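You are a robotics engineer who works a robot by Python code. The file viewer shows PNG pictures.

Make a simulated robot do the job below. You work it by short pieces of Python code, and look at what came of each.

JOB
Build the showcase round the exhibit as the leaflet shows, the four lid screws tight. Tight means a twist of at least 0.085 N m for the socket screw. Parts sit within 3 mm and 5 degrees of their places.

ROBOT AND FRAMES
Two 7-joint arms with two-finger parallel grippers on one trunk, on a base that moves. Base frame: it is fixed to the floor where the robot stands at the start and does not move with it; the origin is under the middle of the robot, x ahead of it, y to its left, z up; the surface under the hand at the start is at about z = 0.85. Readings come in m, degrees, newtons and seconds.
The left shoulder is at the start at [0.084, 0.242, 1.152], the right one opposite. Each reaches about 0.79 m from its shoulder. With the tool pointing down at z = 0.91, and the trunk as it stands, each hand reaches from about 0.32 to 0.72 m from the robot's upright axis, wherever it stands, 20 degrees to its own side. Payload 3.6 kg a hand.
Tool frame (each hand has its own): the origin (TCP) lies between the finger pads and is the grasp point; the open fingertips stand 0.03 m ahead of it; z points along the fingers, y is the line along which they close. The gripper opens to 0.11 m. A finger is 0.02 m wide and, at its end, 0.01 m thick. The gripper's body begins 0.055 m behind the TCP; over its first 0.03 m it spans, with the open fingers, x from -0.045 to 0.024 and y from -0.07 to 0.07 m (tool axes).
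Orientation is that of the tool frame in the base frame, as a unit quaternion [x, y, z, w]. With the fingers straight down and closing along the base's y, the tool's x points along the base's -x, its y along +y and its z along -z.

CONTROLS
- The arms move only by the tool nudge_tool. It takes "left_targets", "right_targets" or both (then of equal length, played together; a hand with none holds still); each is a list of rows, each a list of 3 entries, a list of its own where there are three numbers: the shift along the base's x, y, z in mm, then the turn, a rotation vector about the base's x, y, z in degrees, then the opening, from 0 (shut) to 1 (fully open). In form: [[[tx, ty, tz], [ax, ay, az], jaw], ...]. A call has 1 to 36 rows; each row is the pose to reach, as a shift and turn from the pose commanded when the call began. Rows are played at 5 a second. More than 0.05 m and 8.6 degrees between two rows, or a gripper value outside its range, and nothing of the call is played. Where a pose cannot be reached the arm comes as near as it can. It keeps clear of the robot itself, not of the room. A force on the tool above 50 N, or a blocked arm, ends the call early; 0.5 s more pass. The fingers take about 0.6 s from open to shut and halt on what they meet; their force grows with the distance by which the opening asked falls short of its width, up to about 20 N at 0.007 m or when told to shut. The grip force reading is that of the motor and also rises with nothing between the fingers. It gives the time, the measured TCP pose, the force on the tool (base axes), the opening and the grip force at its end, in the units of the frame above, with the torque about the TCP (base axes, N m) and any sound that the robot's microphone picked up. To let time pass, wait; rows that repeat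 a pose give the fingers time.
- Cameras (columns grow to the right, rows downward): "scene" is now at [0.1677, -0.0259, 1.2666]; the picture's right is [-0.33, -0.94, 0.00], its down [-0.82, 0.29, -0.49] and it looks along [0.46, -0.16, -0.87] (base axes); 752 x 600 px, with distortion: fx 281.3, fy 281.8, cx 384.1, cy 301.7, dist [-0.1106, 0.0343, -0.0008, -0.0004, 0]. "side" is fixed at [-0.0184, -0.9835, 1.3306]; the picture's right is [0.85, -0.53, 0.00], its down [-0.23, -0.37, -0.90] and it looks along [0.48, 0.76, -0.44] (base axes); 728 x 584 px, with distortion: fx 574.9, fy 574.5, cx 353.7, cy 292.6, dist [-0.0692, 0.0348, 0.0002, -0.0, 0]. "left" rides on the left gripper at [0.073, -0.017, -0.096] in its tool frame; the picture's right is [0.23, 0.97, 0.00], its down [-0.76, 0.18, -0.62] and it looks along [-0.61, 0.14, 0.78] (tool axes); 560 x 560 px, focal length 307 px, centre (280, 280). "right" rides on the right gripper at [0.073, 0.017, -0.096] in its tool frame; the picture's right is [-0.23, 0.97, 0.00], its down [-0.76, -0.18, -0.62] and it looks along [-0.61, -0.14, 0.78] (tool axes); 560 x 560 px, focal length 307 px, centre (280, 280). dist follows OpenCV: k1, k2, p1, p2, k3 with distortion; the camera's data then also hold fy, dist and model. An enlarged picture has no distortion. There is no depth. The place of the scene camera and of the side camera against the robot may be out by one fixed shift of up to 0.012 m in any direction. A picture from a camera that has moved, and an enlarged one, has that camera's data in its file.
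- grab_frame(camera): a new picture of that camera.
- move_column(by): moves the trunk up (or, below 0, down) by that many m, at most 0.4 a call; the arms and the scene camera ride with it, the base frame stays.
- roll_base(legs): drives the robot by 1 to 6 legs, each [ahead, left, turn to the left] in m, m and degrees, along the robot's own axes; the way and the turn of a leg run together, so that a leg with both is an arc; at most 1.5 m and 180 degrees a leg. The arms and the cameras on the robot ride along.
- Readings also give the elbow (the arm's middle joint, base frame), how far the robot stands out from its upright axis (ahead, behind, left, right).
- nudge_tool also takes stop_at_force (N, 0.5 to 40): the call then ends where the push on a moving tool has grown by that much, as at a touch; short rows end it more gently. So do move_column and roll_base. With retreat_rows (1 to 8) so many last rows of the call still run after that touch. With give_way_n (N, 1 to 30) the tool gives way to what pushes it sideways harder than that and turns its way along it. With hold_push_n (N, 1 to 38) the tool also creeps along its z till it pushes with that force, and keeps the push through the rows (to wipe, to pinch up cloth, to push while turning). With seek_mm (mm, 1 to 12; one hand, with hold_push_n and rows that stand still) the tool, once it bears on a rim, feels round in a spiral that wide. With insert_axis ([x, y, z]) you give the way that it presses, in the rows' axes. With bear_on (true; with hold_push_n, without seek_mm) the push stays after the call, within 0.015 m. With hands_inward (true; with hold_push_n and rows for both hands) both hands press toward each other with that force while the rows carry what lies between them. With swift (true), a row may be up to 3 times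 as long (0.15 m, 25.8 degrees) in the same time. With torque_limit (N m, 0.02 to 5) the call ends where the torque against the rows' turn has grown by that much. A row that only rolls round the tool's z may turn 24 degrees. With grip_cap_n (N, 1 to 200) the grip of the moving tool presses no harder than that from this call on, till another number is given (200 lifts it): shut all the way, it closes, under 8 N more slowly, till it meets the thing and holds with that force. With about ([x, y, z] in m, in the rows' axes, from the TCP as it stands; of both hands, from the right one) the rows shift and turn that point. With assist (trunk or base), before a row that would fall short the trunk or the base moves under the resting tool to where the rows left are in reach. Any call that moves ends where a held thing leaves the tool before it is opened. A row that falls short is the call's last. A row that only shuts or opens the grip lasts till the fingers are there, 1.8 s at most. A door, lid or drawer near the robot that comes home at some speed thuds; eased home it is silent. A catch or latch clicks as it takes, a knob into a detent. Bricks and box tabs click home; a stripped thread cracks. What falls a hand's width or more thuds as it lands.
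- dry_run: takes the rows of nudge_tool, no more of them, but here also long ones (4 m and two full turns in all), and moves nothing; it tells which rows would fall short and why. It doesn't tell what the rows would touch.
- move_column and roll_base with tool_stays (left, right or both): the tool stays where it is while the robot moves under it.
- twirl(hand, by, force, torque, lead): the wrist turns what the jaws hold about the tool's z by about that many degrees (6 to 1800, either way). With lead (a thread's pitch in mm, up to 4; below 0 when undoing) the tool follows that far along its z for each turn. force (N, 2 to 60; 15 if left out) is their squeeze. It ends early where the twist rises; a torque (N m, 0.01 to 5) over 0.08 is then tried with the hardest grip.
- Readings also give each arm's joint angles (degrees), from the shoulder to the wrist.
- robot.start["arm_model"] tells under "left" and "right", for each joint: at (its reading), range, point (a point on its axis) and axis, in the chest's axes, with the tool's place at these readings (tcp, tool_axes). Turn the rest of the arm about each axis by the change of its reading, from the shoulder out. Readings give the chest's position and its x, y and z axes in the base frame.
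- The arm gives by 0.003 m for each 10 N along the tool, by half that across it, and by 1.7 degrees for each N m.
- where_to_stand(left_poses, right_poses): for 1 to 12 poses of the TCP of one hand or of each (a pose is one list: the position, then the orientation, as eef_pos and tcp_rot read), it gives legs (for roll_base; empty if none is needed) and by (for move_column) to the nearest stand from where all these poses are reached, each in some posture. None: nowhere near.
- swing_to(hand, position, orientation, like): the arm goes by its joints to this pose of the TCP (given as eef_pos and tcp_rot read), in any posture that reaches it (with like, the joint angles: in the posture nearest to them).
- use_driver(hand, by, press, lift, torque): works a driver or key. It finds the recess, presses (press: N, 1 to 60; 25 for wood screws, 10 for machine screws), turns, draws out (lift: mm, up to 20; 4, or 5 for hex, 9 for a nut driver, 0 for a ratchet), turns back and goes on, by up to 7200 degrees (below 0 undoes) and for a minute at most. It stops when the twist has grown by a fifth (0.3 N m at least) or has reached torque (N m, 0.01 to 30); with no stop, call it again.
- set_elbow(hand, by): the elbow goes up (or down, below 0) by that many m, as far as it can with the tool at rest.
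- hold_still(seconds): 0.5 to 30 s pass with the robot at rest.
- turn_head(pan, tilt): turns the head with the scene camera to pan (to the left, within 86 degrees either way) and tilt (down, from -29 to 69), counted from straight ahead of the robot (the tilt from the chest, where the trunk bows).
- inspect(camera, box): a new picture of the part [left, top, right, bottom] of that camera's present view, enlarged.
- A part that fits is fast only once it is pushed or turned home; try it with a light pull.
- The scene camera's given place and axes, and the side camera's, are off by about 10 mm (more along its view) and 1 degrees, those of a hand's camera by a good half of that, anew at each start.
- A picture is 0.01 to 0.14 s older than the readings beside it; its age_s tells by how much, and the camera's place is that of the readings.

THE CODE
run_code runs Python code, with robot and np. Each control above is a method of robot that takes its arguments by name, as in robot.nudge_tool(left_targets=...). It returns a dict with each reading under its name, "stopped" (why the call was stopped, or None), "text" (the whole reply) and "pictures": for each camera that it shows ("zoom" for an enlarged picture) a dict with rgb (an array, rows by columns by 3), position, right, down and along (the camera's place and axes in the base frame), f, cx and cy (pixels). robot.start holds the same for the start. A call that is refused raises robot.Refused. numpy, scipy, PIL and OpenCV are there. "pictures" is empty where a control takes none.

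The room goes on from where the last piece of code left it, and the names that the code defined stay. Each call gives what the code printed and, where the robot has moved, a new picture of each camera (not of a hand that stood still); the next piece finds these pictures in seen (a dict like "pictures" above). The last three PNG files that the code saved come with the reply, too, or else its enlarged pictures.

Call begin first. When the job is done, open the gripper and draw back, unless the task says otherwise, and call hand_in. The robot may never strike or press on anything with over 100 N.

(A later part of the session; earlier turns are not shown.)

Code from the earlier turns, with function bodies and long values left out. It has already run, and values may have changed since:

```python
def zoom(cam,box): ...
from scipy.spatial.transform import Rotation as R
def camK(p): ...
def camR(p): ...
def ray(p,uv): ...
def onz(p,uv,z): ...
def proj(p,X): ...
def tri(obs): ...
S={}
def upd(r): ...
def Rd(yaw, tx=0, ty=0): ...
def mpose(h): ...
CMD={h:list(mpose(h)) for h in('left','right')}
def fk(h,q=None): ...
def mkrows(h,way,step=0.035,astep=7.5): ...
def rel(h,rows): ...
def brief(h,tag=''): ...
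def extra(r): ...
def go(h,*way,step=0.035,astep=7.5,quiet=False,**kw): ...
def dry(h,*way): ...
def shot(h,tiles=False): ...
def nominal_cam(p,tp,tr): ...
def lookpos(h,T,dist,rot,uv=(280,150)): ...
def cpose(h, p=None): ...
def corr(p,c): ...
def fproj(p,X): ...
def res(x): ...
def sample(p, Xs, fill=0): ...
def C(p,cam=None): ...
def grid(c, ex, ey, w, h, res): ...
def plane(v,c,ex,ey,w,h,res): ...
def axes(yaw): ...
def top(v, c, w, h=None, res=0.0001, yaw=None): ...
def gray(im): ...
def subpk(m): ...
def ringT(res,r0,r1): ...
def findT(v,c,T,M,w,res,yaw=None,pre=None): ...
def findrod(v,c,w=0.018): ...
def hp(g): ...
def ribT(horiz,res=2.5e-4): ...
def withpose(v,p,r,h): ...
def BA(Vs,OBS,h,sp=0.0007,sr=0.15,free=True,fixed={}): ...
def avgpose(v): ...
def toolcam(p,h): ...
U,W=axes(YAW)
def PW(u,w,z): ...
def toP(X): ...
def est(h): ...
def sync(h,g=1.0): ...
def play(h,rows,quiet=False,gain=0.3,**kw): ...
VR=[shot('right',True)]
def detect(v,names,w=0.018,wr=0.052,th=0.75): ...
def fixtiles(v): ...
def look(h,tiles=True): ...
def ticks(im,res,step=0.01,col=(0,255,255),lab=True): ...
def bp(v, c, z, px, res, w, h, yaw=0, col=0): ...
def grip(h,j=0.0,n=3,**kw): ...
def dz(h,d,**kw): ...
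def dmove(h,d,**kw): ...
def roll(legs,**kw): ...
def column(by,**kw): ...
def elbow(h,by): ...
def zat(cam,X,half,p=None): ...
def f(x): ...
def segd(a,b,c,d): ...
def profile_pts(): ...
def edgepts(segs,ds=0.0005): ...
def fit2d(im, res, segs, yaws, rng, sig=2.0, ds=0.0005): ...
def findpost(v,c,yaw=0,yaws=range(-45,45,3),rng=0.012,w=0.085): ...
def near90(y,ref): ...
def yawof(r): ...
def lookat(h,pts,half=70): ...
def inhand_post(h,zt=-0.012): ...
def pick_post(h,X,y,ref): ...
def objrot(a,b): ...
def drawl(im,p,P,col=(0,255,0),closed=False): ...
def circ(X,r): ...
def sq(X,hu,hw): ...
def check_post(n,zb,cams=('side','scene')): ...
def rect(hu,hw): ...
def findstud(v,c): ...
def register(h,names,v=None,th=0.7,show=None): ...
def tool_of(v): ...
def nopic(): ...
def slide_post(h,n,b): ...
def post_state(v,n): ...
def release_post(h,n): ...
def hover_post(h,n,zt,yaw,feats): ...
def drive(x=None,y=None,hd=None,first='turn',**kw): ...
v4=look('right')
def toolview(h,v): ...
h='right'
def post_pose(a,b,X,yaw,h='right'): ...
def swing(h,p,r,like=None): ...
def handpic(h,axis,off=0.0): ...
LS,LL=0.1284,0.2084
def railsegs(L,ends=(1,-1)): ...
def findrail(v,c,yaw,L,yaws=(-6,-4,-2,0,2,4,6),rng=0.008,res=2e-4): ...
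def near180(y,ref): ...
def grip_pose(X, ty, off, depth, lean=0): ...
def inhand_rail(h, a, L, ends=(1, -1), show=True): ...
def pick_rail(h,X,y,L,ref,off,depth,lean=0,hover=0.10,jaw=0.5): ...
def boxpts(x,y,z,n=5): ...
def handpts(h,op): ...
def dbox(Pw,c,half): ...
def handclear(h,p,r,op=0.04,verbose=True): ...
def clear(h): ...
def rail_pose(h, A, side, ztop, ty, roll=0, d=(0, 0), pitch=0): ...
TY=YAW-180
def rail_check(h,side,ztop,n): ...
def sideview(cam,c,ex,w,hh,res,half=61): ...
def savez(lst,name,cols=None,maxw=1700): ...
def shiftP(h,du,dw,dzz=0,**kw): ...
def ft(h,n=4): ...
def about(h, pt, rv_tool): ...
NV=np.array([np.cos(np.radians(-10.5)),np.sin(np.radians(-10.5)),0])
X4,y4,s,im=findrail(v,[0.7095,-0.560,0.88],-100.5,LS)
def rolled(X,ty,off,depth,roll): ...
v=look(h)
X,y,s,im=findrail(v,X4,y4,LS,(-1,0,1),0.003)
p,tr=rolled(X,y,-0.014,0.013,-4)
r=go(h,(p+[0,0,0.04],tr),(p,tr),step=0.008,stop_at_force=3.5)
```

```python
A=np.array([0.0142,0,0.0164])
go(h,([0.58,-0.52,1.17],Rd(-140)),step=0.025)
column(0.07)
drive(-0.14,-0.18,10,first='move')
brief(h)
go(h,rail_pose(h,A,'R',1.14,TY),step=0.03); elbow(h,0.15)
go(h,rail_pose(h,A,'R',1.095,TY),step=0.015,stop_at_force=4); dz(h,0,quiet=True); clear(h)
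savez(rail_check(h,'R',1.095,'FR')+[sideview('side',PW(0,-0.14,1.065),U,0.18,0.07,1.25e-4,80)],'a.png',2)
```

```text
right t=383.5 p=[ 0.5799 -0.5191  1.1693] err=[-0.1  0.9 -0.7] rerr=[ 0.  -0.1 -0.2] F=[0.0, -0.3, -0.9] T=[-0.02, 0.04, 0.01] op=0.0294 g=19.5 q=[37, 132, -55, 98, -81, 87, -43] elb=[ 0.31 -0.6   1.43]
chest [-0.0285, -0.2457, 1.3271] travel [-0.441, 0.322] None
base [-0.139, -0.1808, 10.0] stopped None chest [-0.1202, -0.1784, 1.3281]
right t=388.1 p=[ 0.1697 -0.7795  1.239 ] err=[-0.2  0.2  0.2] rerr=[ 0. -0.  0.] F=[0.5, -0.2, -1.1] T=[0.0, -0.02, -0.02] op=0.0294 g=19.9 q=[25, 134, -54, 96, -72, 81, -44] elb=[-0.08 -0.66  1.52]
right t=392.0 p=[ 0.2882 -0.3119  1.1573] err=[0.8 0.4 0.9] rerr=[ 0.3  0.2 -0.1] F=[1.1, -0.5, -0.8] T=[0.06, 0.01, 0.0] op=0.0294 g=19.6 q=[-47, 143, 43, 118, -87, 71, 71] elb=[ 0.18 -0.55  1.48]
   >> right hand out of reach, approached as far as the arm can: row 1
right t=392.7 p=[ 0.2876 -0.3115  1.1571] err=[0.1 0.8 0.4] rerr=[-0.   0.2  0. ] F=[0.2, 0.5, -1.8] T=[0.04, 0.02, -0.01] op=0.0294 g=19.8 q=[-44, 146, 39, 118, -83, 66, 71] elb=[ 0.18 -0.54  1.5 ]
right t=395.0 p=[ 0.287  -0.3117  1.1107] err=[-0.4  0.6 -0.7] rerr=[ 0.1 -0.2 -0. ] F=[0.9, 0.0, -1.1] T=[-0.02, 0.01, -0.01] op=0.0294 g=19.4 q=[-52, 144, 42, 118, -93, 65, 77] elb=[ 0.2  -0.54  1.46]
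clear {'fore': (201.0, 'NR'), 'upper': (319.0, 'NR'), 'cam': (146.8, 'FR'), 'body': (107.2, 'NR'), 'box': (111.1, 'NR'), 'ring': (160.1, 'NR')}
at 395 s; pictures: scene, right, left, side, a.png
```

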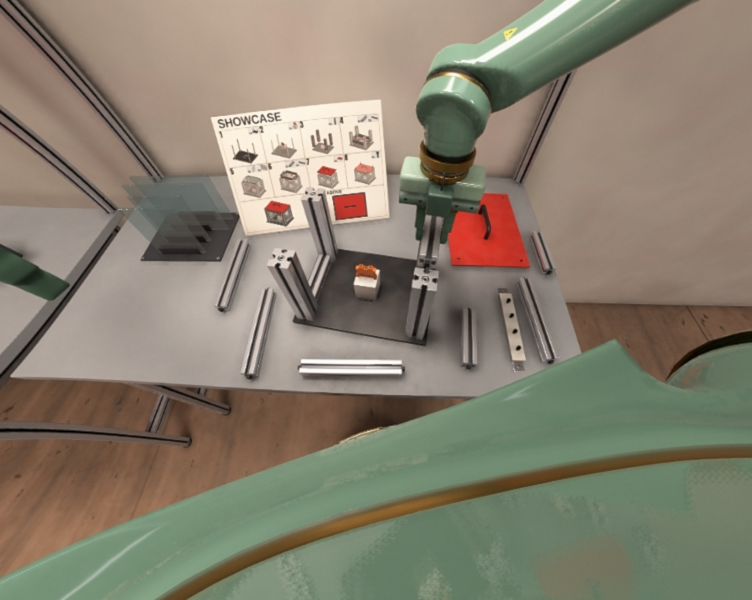

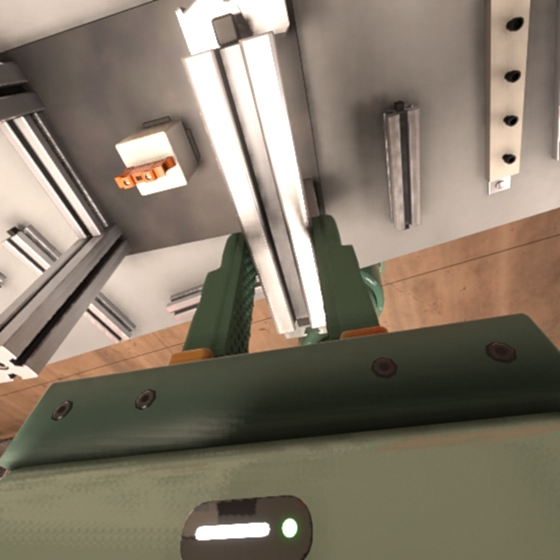

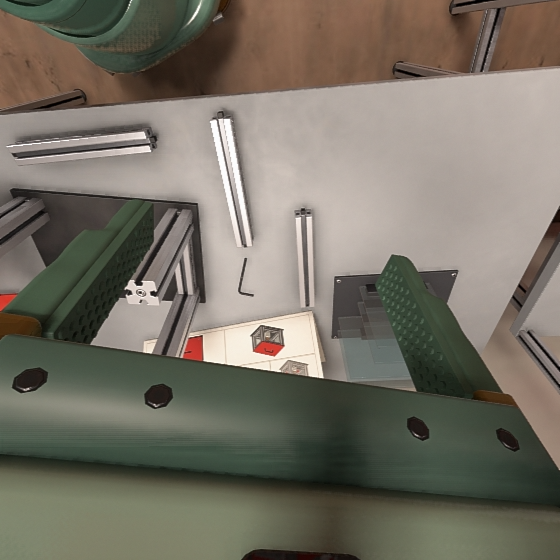

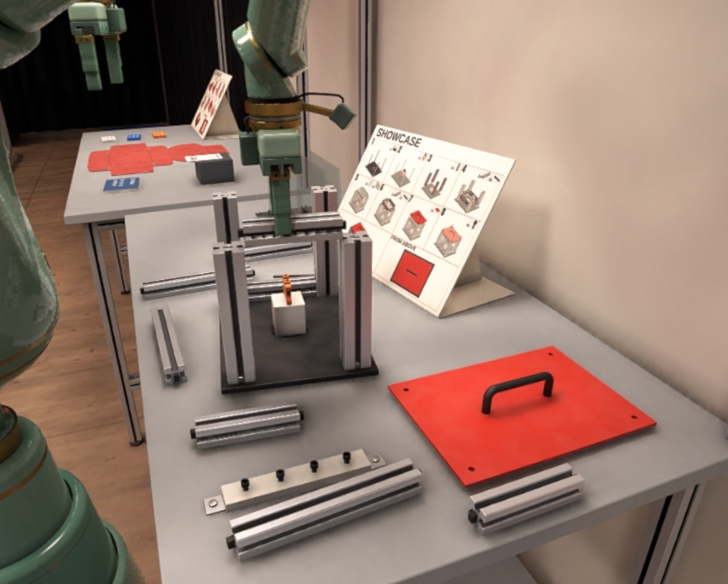

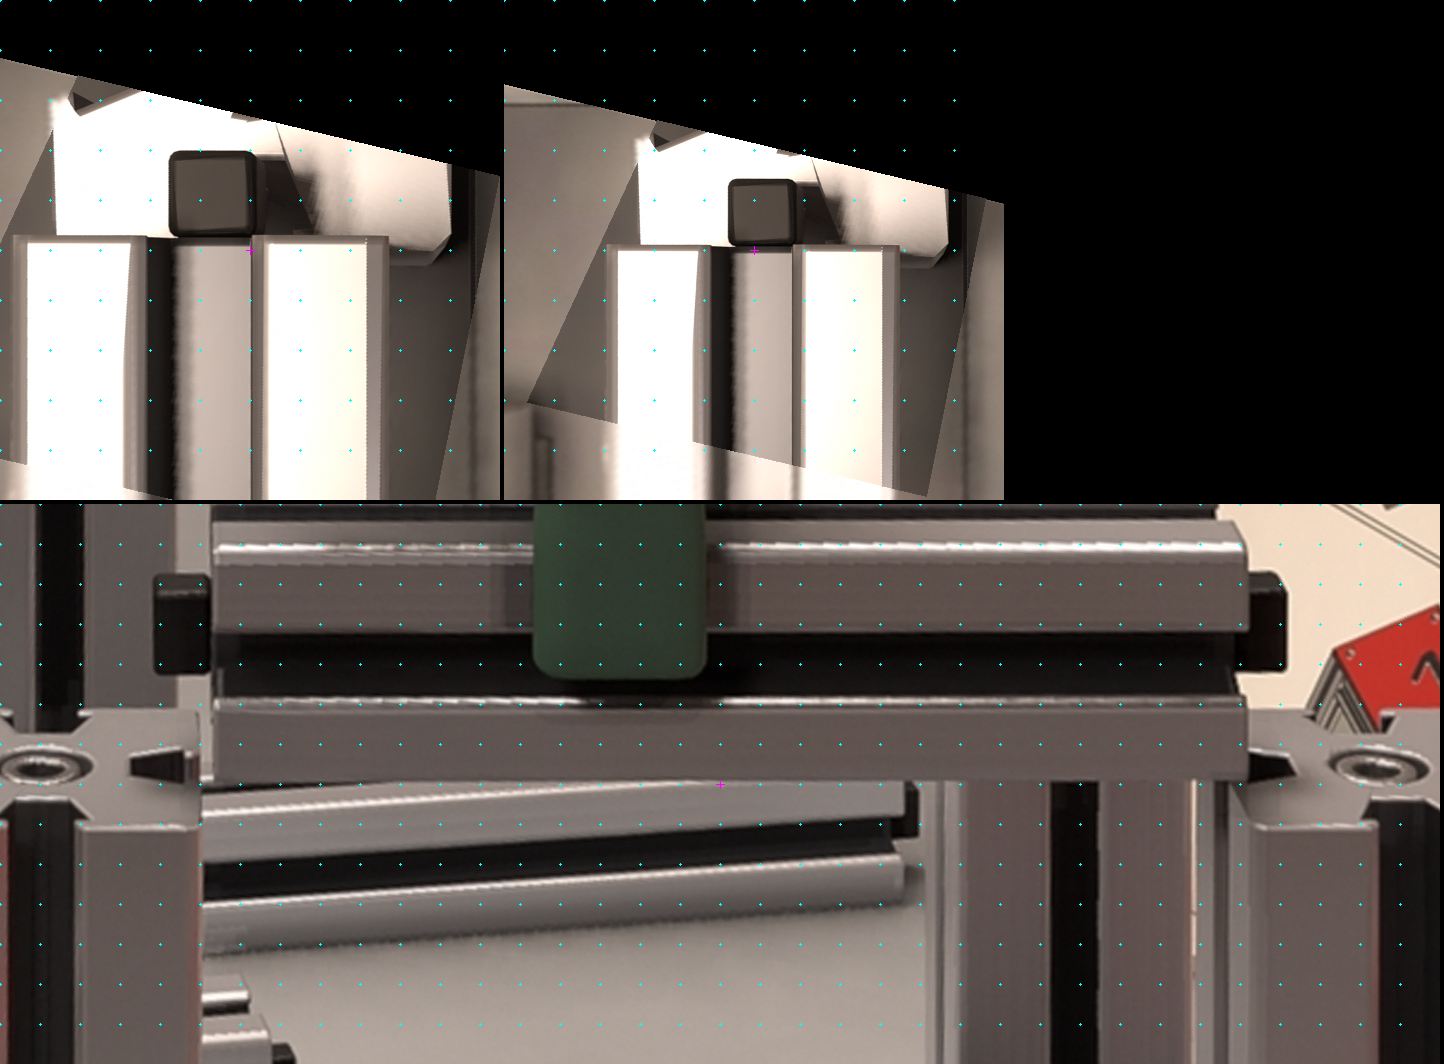

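```python
go(h,rail_pose(h,A,'R',1.19,TY),step=0.02)
p,r=CMD[h]; swing(h,p,r,[125,50,-125,115,-105,90,60])
go(h,rail_pose(h,A,'R',1.0945,TY,d=(-0.0008,0)),step=0.015,stop_at_force=4); dz(h,0,quiet=True); clear(h)
savez(rail_check(h,'R',1.0945,'FR')+[sideview('side',PW(0,-0.14,1.065),U,0.18,0.07,1.25e-4,80)],'a.png',2)
```

```text
right t=397.0 p=[ 0.2874 -0.3128  1.2065] err=[-0.  -0.5  0.1] rerr=[ 0.1 -0.2 -0. ] F=[0.7, 0.3, 0.0] T=[-0.01, 0.02, -0.01] op=0.0294 g=19.2 q=[-43, 140, 48, 116, -87, 81, 66] elb=[ 0.16 -0.56  1.49]
Traceback (most recent call last):
  File "code65", line 3, in <module>
    p,r=CMD[h]; swing(h,p,r,[125,50,-125,115,-105,90,60])
                ~~~~~^^^^^^^^^^^^^^^^^^^^^^^^^^^^^^^^^^^^
  File "code48", line 6, in swing
    rr=upd(robot.swing_to(hand=h,position=[float(x) for x in p],orientation=[float(x) for x in r.as_quat()],**kw)); extra(rr); CMD[h]=[np.array(p,float),r]; brief(h); sync(h,1.0 if rr['stopped'] else 0.5); return rr
           ~~~~~~~~~~~~~~^^^^^^^^^^^^^^^^^^^^^^^^^^^^^^^^^^^^^^^^^^^^^^^^^^^^^^^^^^^^^^^^^^^^^^^^^^^^^^^^^^^^^^^^
Refused: it found no way there; nothing moved
at 397 s; pictures: scene, right, side
```

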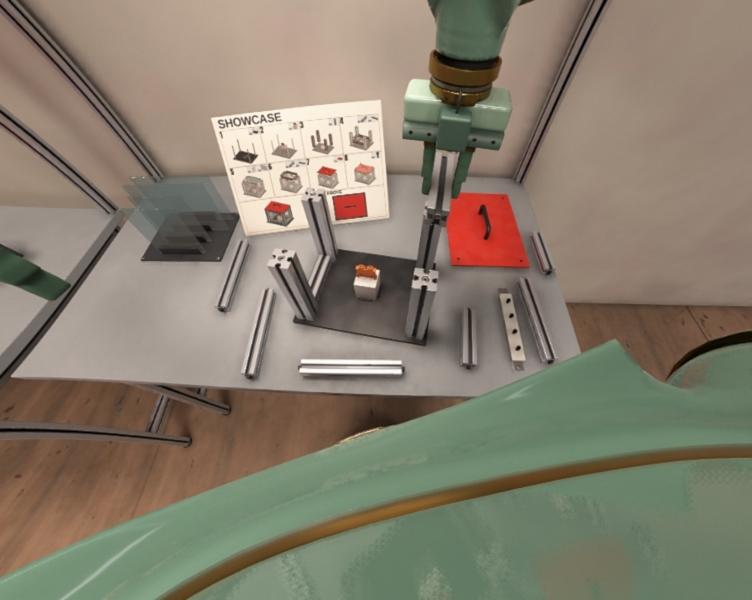

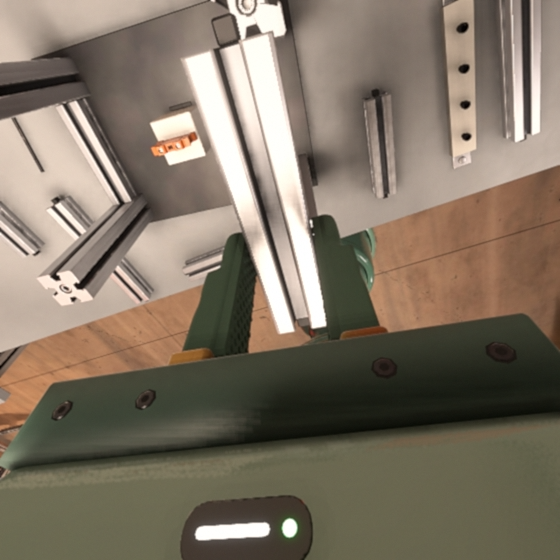

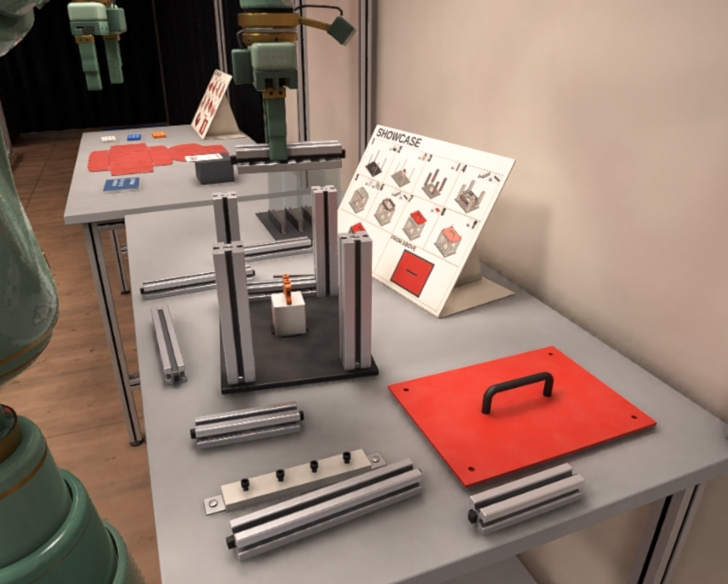

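```python
p6,r6=rail_pose(h,A,'R',0.99,TY,6); p7,r7=rail_pose(h,A,'R',0.89,TY,6)
r=dry(h,rail_pose(h,A,'R',1.09,TY),rail_pose(h,A,'R',0.99,TY),(p6,r6),(p7,r7))
go(h,rail_pose(h,A,'R',1.0945,TY,d=(-0.0008,0)),step=0.015,stop_at_force=4); dz(h,0,quiet=True); clear(h)
savez(rail_check(h,'R',1.0945,'FR')+[sideview('side',PW(0,-0.14,1.065),U,0.18,0.07,1.25e-4,80)],'a.png',2)
```

```text
right hand would fall short: row 3, 5 (row 3: joint 1, 2 at its end (1 is at the shoulder); short by 0.012 m and 0.0 degrees; another posture of the arm reaches the last pose; with assist the robot looks for a place from which the rows are in reach)
right t=401.2 p=[ 0.2867 -0.3113  1.1106] err=[ 0.   0.7 -0.3] rerr=[ 0.1 -0.2 -0. ] F=[0.4, 0.0, -0.1] T=[0.0, 0.02, 0.02] op=0.0294 g=20.0 q=[-55, 142, 44, 118, -96, 68, 77] elb=[ 0.2  -0.55  1.45]
clear {'fore': (202.0, 'NR'), 'upper': (320.0, 'NR'), 'cam': (146.4, 'FR'), 'body': (106.4, 'NR'), 'box': (110.6, 'NR'), 'ring': (159.5, 'NR')}
at 402 s; pictures: scene, right, side, a.png
```

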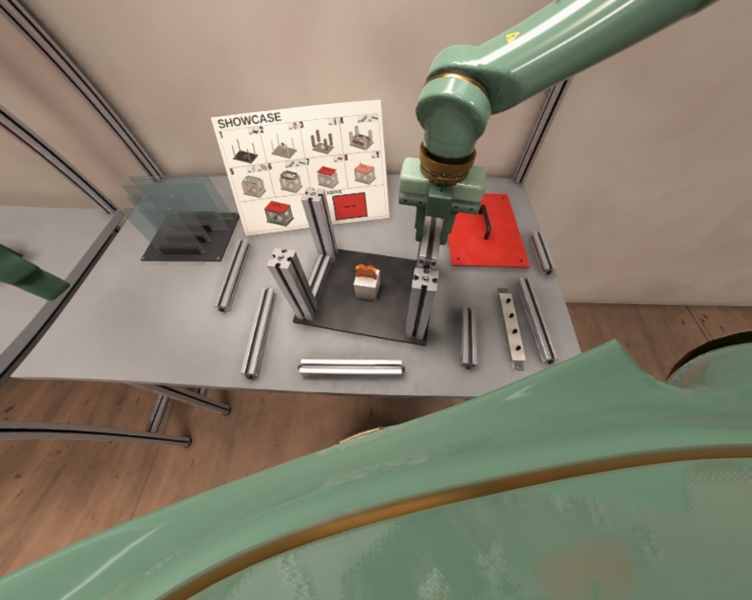

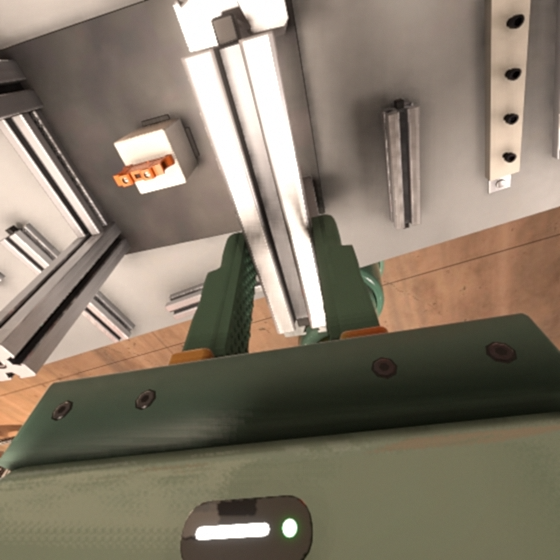

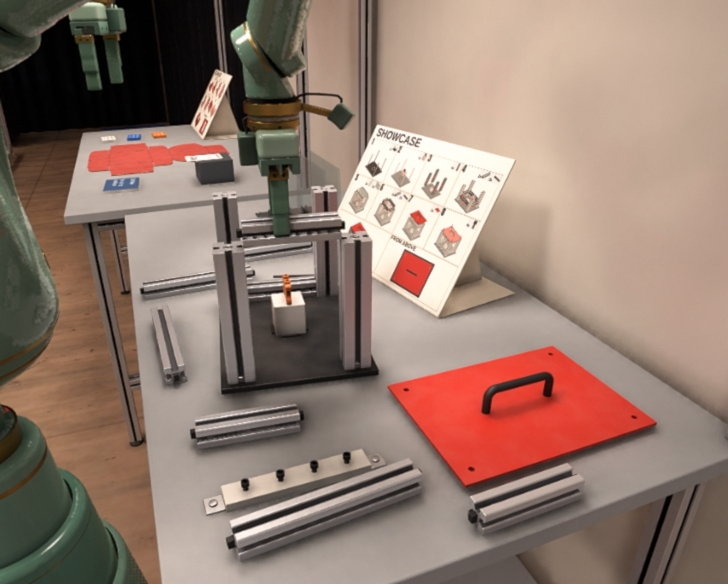

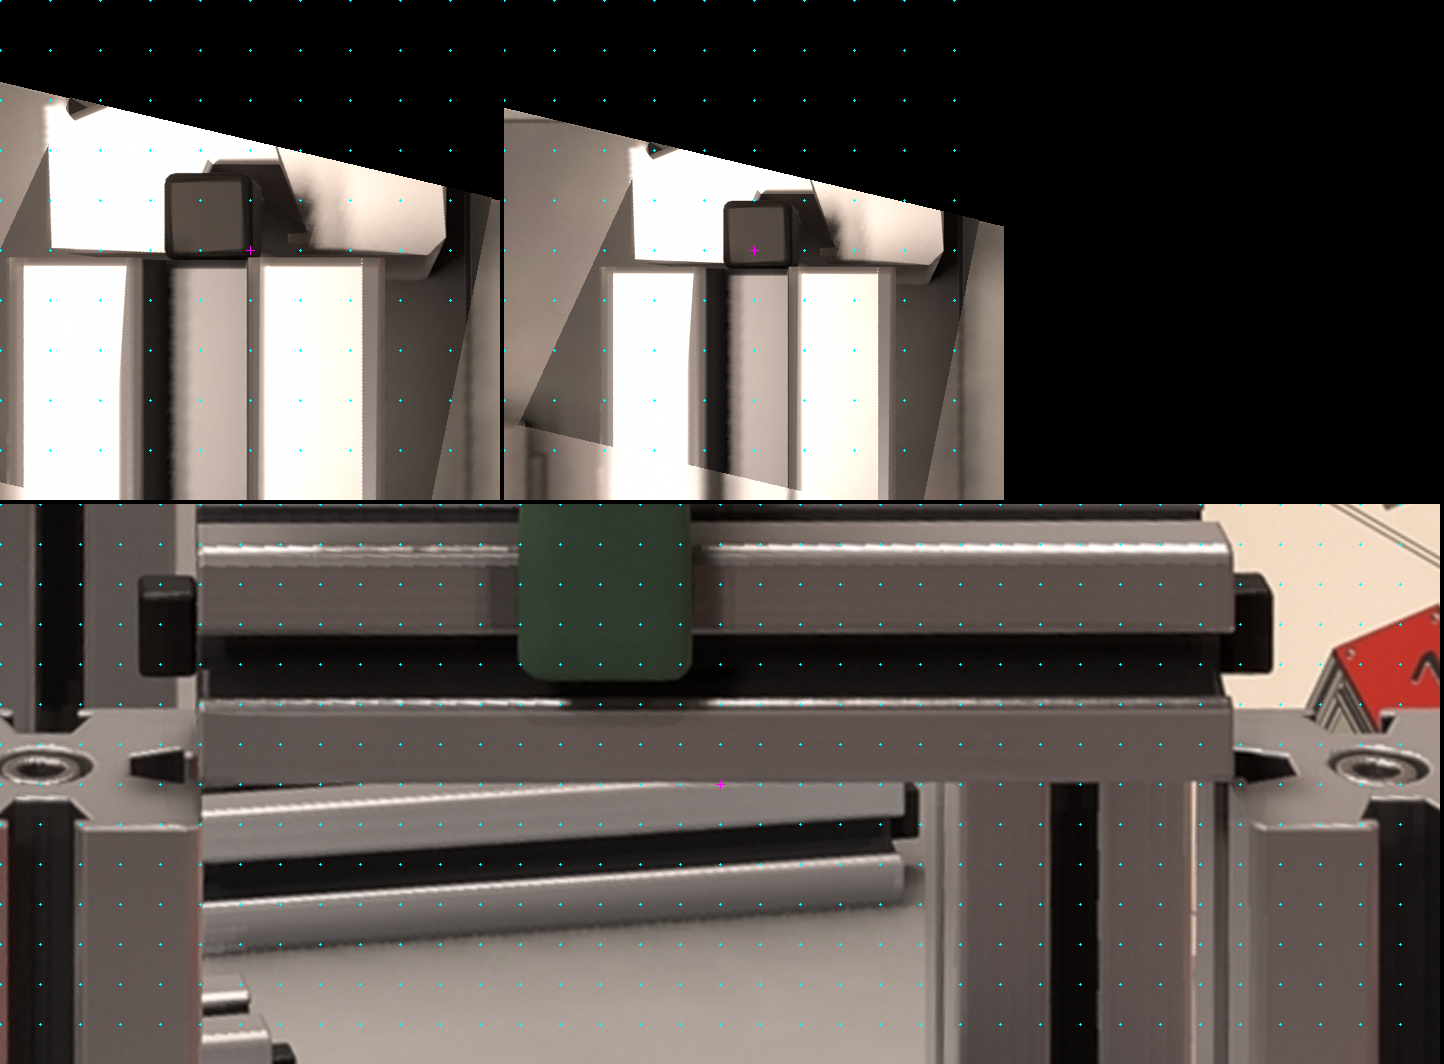

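```python
go(h,rail_pose(h,A,'R',1.16,TY),step=0.02)
go(h,([0.28,-0.65,1.18],),step=0.03)
elbow(h,1.335-S['right_elbow'][2])
q=np.array(S['right_joint angles']); print(q)
try:
    swing(h,np.array([0.29,-0.6,1.18]),CMD[h][1],[110,75,-100,95,q[4],q[5],q[6]])
except robot.Refused as e: print(e)
nopic()
```

```text
right t=403.5 p=[ 0.2866 -0.3128  1.1768] err=[-0.8 -0.5  0.4] rerr=[-0.3  0.5 -0.1] F=[-0.4, 1.3, -1.6] T=[-0.01, 0.02, -0.03] op=0.0294 g=19.3 q=[-46, 141, 47, 117, -88, 78, 69] elb=[ 0.17 -0.55  1.48]
right t=406.5 p=[ 0.2801 -0.6483  1.1789] err=[ 0.1  1.7 -1.1] rerr=[-0.3  0.2  0. ] F=[-0.1, -0.2, -1.1] T=[0.04, 0.04, 0.0] op=0.0294 g=19.9 q=[22, 104, -22, 104, -110, 102, 6] elb=[ 0.   -0.71  1.39]
right t=408.4 p=[ 0.2796 -0.6486  1.1788] err=[-0.6  1.5 -1. ] rerr=[-0.2  0.1  0. ] F=[-0.8, 0.0, -0.8] T=[0.0, -0.03, 0.02] op=0.0294 g=19.6 q=[58, 95, -49, 104, -125, 118, 0] elb=[ 0.   -0.72  1.34]
[  58.5   95.3  -49.4  103.8 -125.4  117.7   -0.1]
right t=410.2 p=[ 0.2899 -0.5997  1.1795] err=[-0.1  0.3 -0.5] rerr=[ 0.2  0.1 -0. ] F=[-0.5, 0.1, -1.3] T=[0.01, 0.04, 0.04] op=0.0294 g=19.8 q=[62, 89, -49, 108, -130, 124, 5] elb=[ 0.03 -0.71  1.32]
at 410 s; pictures: scene, right, side, n.png
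```

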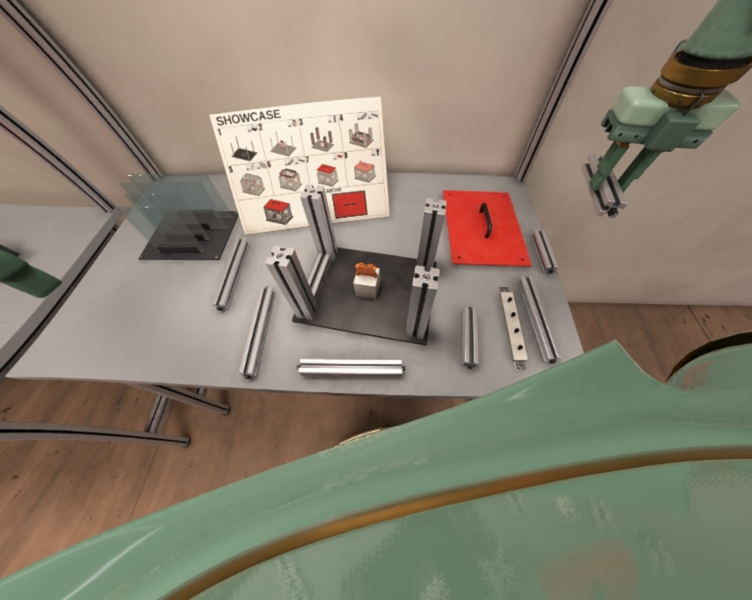

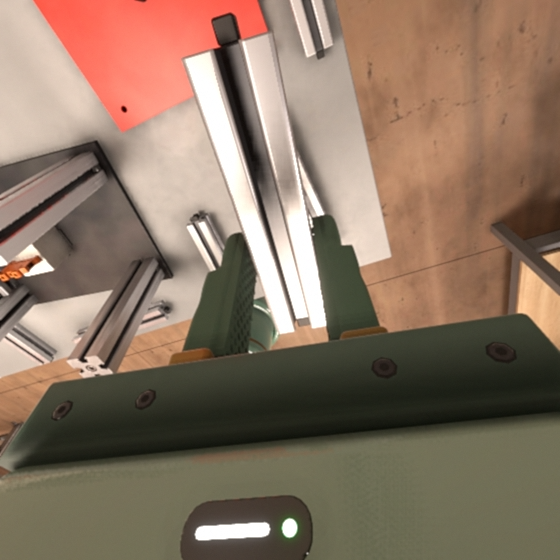

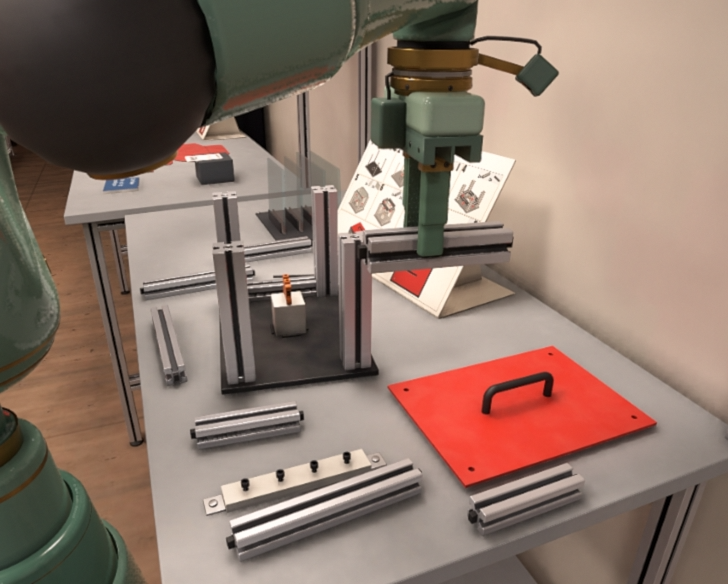

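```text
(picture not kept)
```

```python
go(h,rail_pose(h,A,'R',1.16,TY),step=0.03); elbow(h,1.44-S['right_elbow'][2])
r=dry(h,rail_pose(h,A,'R',1.09,TY),rail_pose(h,A,'R',0.99,TY),(p6,r6),(p7,r7))
go(h,rail_pose(h,A,'R',1.0945,TY),step=0.015,stop_at_force=4); dz(h,0,quiet=True); clear(h)
savez(rail_check(h,'R',1.0945,'FR')+[sideview('side',PW(0,-0.14,1.065),U,0.18,0.07,1.25e-4,80)],'a.png',2)
```

```text
right t=412.7 p=[ 0.2863 -0.3112  1.1753] err=[-1.1  1.1 -1.1] rerr=[-0.  -0.1 -0.1] F=[0.7, 0.2, -1.2] T=[0.0, 0.06, 0.0] op=0.0294 g=19.8 q=[83, 47, -68, 118, -140, 135, 49] elb=[ 0.21 -0.58  1.29]
right t=414.4 p=[ 0.2874 -0.3113  1.1755] err=[ 0.2  0.8 -0.7] rerr=[ 0.   0.  -0.1] F=[0.2, 0.0, -2.2] T=[0.02, 0.05, -0.05] op=0.0294 g=19.8 q=[127, 44, -122, 118, -97, 87, 68] elb=[ 0.18 -0.57  1.44]
every row is in reach
right t=417.4 p=[ 0.2874 -0.312   1.1111] err=[-0.   0.3  0.2] rerr=[-0.   0.  -0.1] F=[-0.3, 0.5, -0.3] T=[0.05, 0.0, -0.02] op=0.0294 g=19.4 q=[118, 44, -124, 118, -104, 80, 74] elb=[ 0.2  -0.57  1.4 ]
clear {'fore': (202.0, 'NR'), 'upper': (307.0, 'NR'), 'cam': (146.9, 'FR'), 'body': (107.3, 'NR'), 'box': (111.3, 'NR'), 'ring': (160.3, 'NR')}
at 418 s; pictures: scene, right, side, a.png
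```

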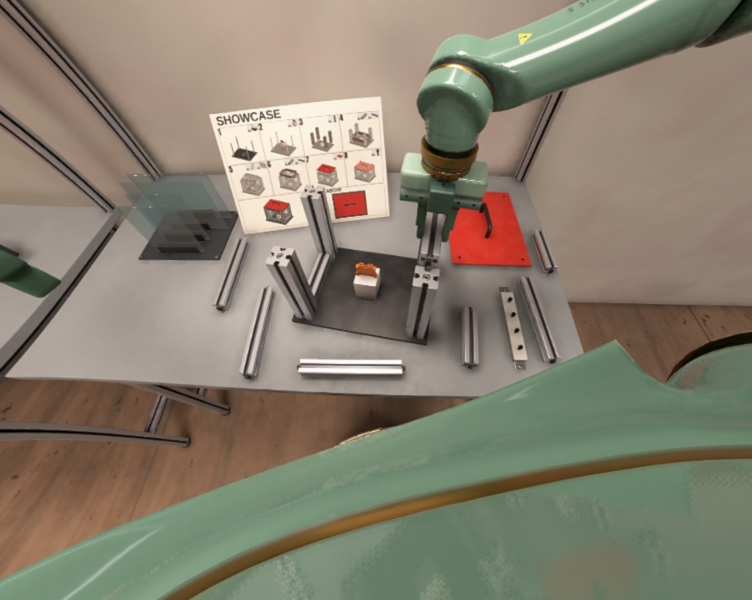

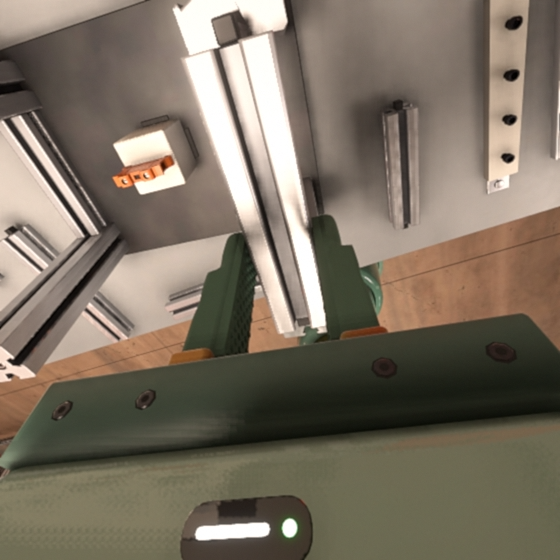

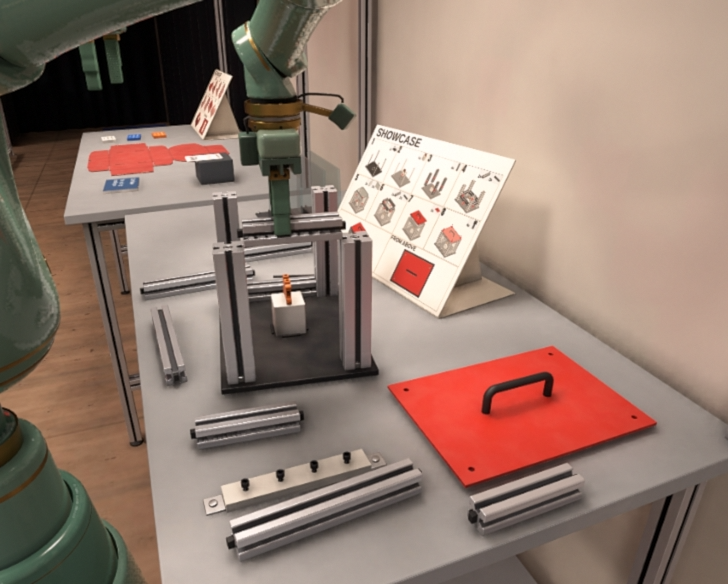

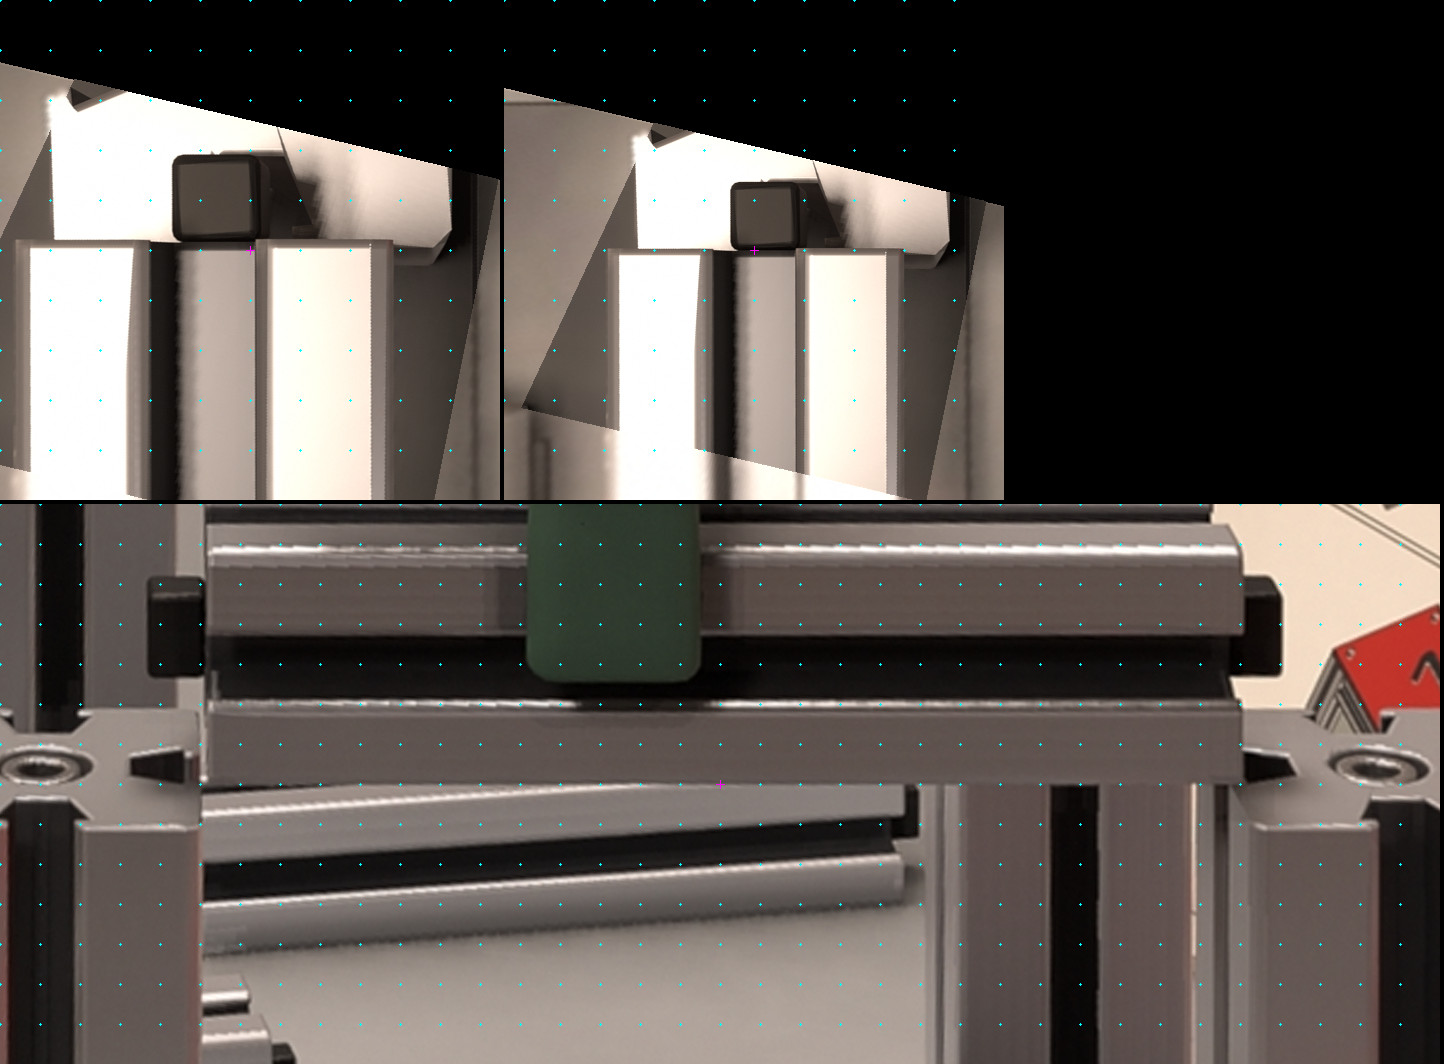

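```python
def enter(h):
    r=dz(h,-0.007,step=0.001,stop_at_force=3,gain=0)
    if not r['bad']: r=dz(h,-0.027,step=0.003,stop_at_force=3.5,gain=0)
    return not r['bad']
shiftP(h,-0.5,0.1,0,quiet=True)
ok=enter(h); clear(h)
savez(rail_check(h,'R',est(h)[0][2]-A[2],'FR')+[sideview('side',PW(0,-0.14,1.055),U,0.18,0.07,1.25e-4,80)],'a.png',2)
```

```text
right t=419.5 p=[ 0.2869 -0.3109  1.1051] err=[-0.2  1.2  0.9] rerr=[-0.  -0.1  0. ] F=[-0.6, -0.3, -1.7] T=[-0.02, 0.01, -0.01] op=0.0294 g=19.7 q=[117, 43, -124, 118, -104, 79, 75] elb=[ 0.2  -0.57  1.4 ]
right t=421.7 p=[ 0.2861 -0.3116  1.078 ] err=[-1.   0.5  0.8] rerr=[-0.  -0.1 -0.1] F=[0.2, -0.6, -1.9] T=[-0.02, 0.02, 0.0] op=0.0294 g=19.3 q=[114, 43, -125, 118, -107, 76, 78] elb=[ 0.21 -0.56  1.39]
clear {'fore': (168.0, 'NR'), 'upper': (301.0, 'NR'), 'cam': (112.9, 'FR'), 'body': (74.6, 'NR'), 'box': (77.3, 'NR'), 'ring': (126.6, 'NR')}
at 422 s; pictures: scene, right, side, a.png
```

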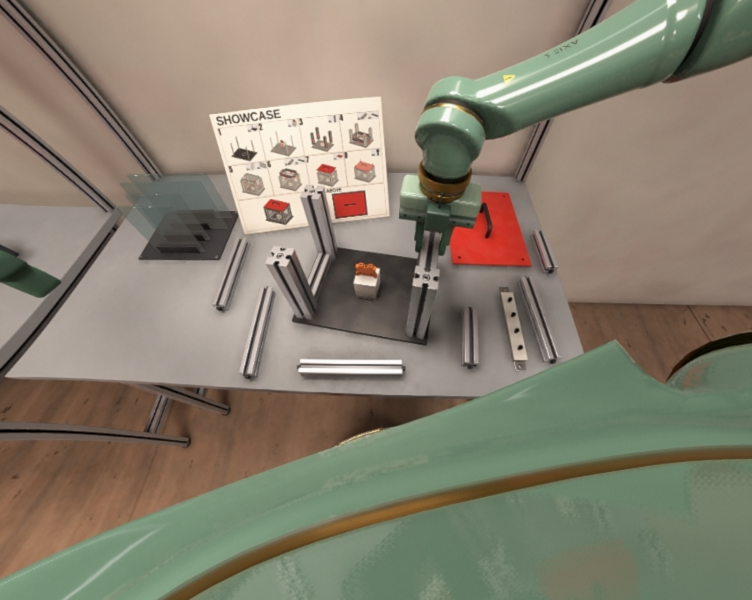

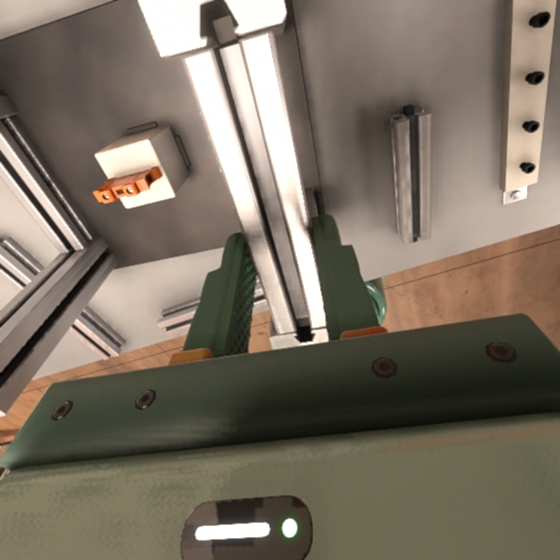

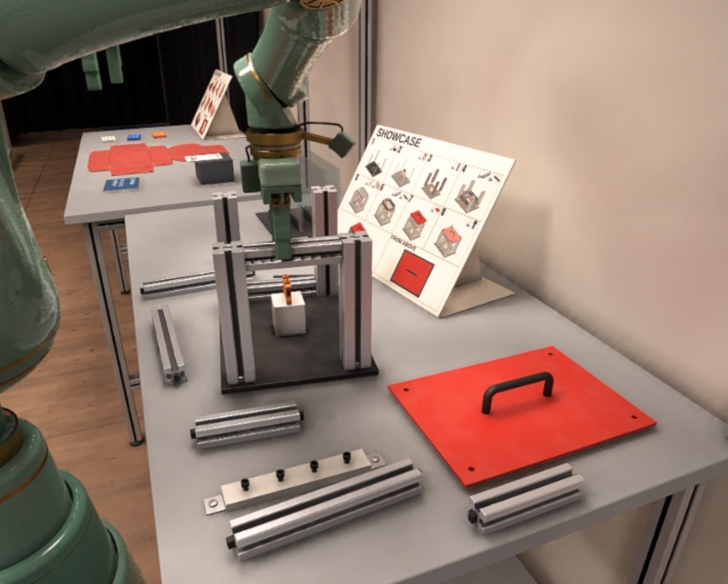

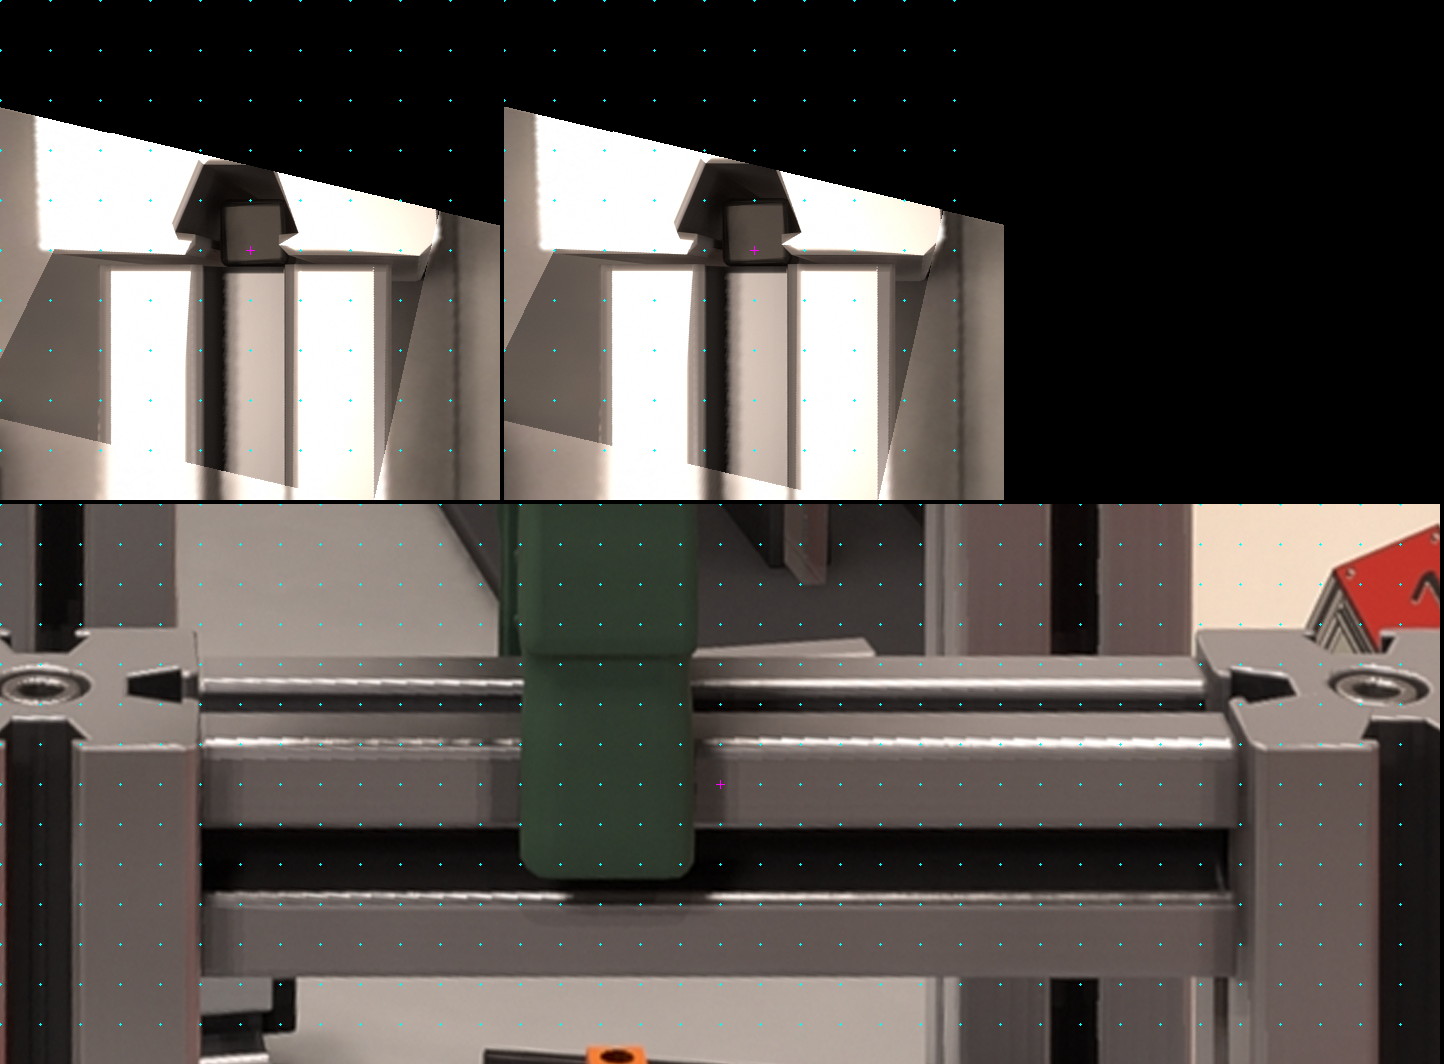

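```python
shiftP(h,0.4,0.4,0,quiet=True)
r=dz(h,-0.08,step=0.01,stop_at_force=5,gain=0)
if not r['bad']:
    go(h,about(h,A+[0,0,0.015],[6,0,0]),astep=1,gain=0,quiet=True); print(*ft(h,2))
    grip(h,0.0,grip_cap_n=8,quiet=True)
    go(h,about(h,np.array([0,0,0.03]),[0,0,2.5]),astep=1,gain=0); print(*ft(h,2))
    r=dz(h,-0.022,step=0.008,stop_at_force=6,gain=0)
if not r['bad']: r=dz(h,-0.035,step=0.002,stop_at_force=6,gain=0); clear(h)
if not r['bad']: r=dz(h,-0.022,step=0.004,stop_at_force=6,gain=0)
if not r['bad']: r=dz(h,-0.014,step=0.001,stop_at_force=5,gain=0)
print(est(h)[0]); clear(h)
savez([sideview('side',PW(0,-0.14,0.89),U,0.18,0.07,1.25e-4,80),zat('scene',PW(0.0,-0.125,0.95),90)],'a.png')
```

```text
right t=425.6 p=[ 0.2878 -0.3119  0.9975] err=[ 0.2 -0.   0.3] rerr=[ 0.   0.1 -0.1] F=[-0.5, 0.0, -0.5] T=[-0.03, 0.03, -0.04] op=0.0294 g=20.4 q=[103, 40, -128, 113, -114, 68, 83] elb=[ 0.22 -0.55  1.35]
[-0.5957 -0.4575 -1.55  ] [-0.0609 -0.0377  0.    ]
right t=429.8 p=[ 0.2858 -0.3144  0.9968] err=[-0.7  0.6 -0.2] rerr=[-0.2 -0.2  0.4] F=[0.0, -1.0, -0.4] T=[-0.01, 0.04, 0.3] op=0.0301 g=9.7 q=[102, 45, -127, 116, -117, 63, 87] elb=[ 0.21 -0.57  1.34]
[-0.1371 -0.1659 -1.38  ] [-0.0239  0.0074  0.255 ]
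right t=432.4 p=[ 0.2867 -0.3151  0.9738] err=[ 0.2 -0.1 -1.2] rerr=[-0.3 -0.   0.3] F=[-0.5, -1.0, -1.1] T=[-0.03, 0.03, 0.24] op=0.03 g=9.2 q=[98, 44, -127, 113, -119, 61, 88] elb=[ 0.21 -0.56  1.32]
right t=436.4 p=[ 0.2878 -0.3138  0.9408] err=[1.3 1.2 0.8] rerr=[-0.3 -0.   0.3] F=[-0.6, 0.3, 1.3] T=[-0.03, -0.01, 0.25] op=0.03 g=9.0 q=[93, 42, -127, 110, -122, 58, 89] elb=[ 0.22 -0.56  1.3 ]
clear {'fore': (42.0, 'NR'), 'upper': (269.0, 'NR'), 'cam': (2.2, 'FR'), 'body': (25.2, 'NR'), 'box': (5.3, 'NR'), 'ring': (16.0, 'NR')}
right t=438.0 p=[ 0.2876 -0.3134  0.9197] err=[1.1 1.6 1.7] rerr=[-0.3 -0.   0.1] F=[-0.6, -0.5, -1.1] T=[-0.02, 0.04, 0.2] op=0.03 g=9.5 q=[90, 41, -127, 107, -123, 56, 90] elb=[ 0.22 -0.55  1.28]
   >> stopped in row 12 (right hand): the force on the tool changed by as much as was asked; the commanded pose now lies on the row's line, as far along as the tool got
STOP right t=441.0 p=[ 0.2865 -0.3133  0.908 ] err=[  0.    1.7 -10. ] rerr=[-0.4 -0.1  0.3] F=[-0.9, -0.3, 2.5] T=[-0.09, -0.03, 0.26] op=0.03 g=9.3 q=[88, 41, -127, 106, -124, 56, 90] elb=[ 0.22 -0.55  1.28]
[ 0.2866 -0.3137  0.9085]
clear {'fore': (20.0, 'NR'), 'upper': (255.0, 'NR'), 'cam': (0.0, 'FR'), 'body': (24.6, 'NR'), 'box': (4.6, 'NR'), 'ring': (15.0, 'NR')}
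at 441 s; pictures: scene, right, side, a.png
```

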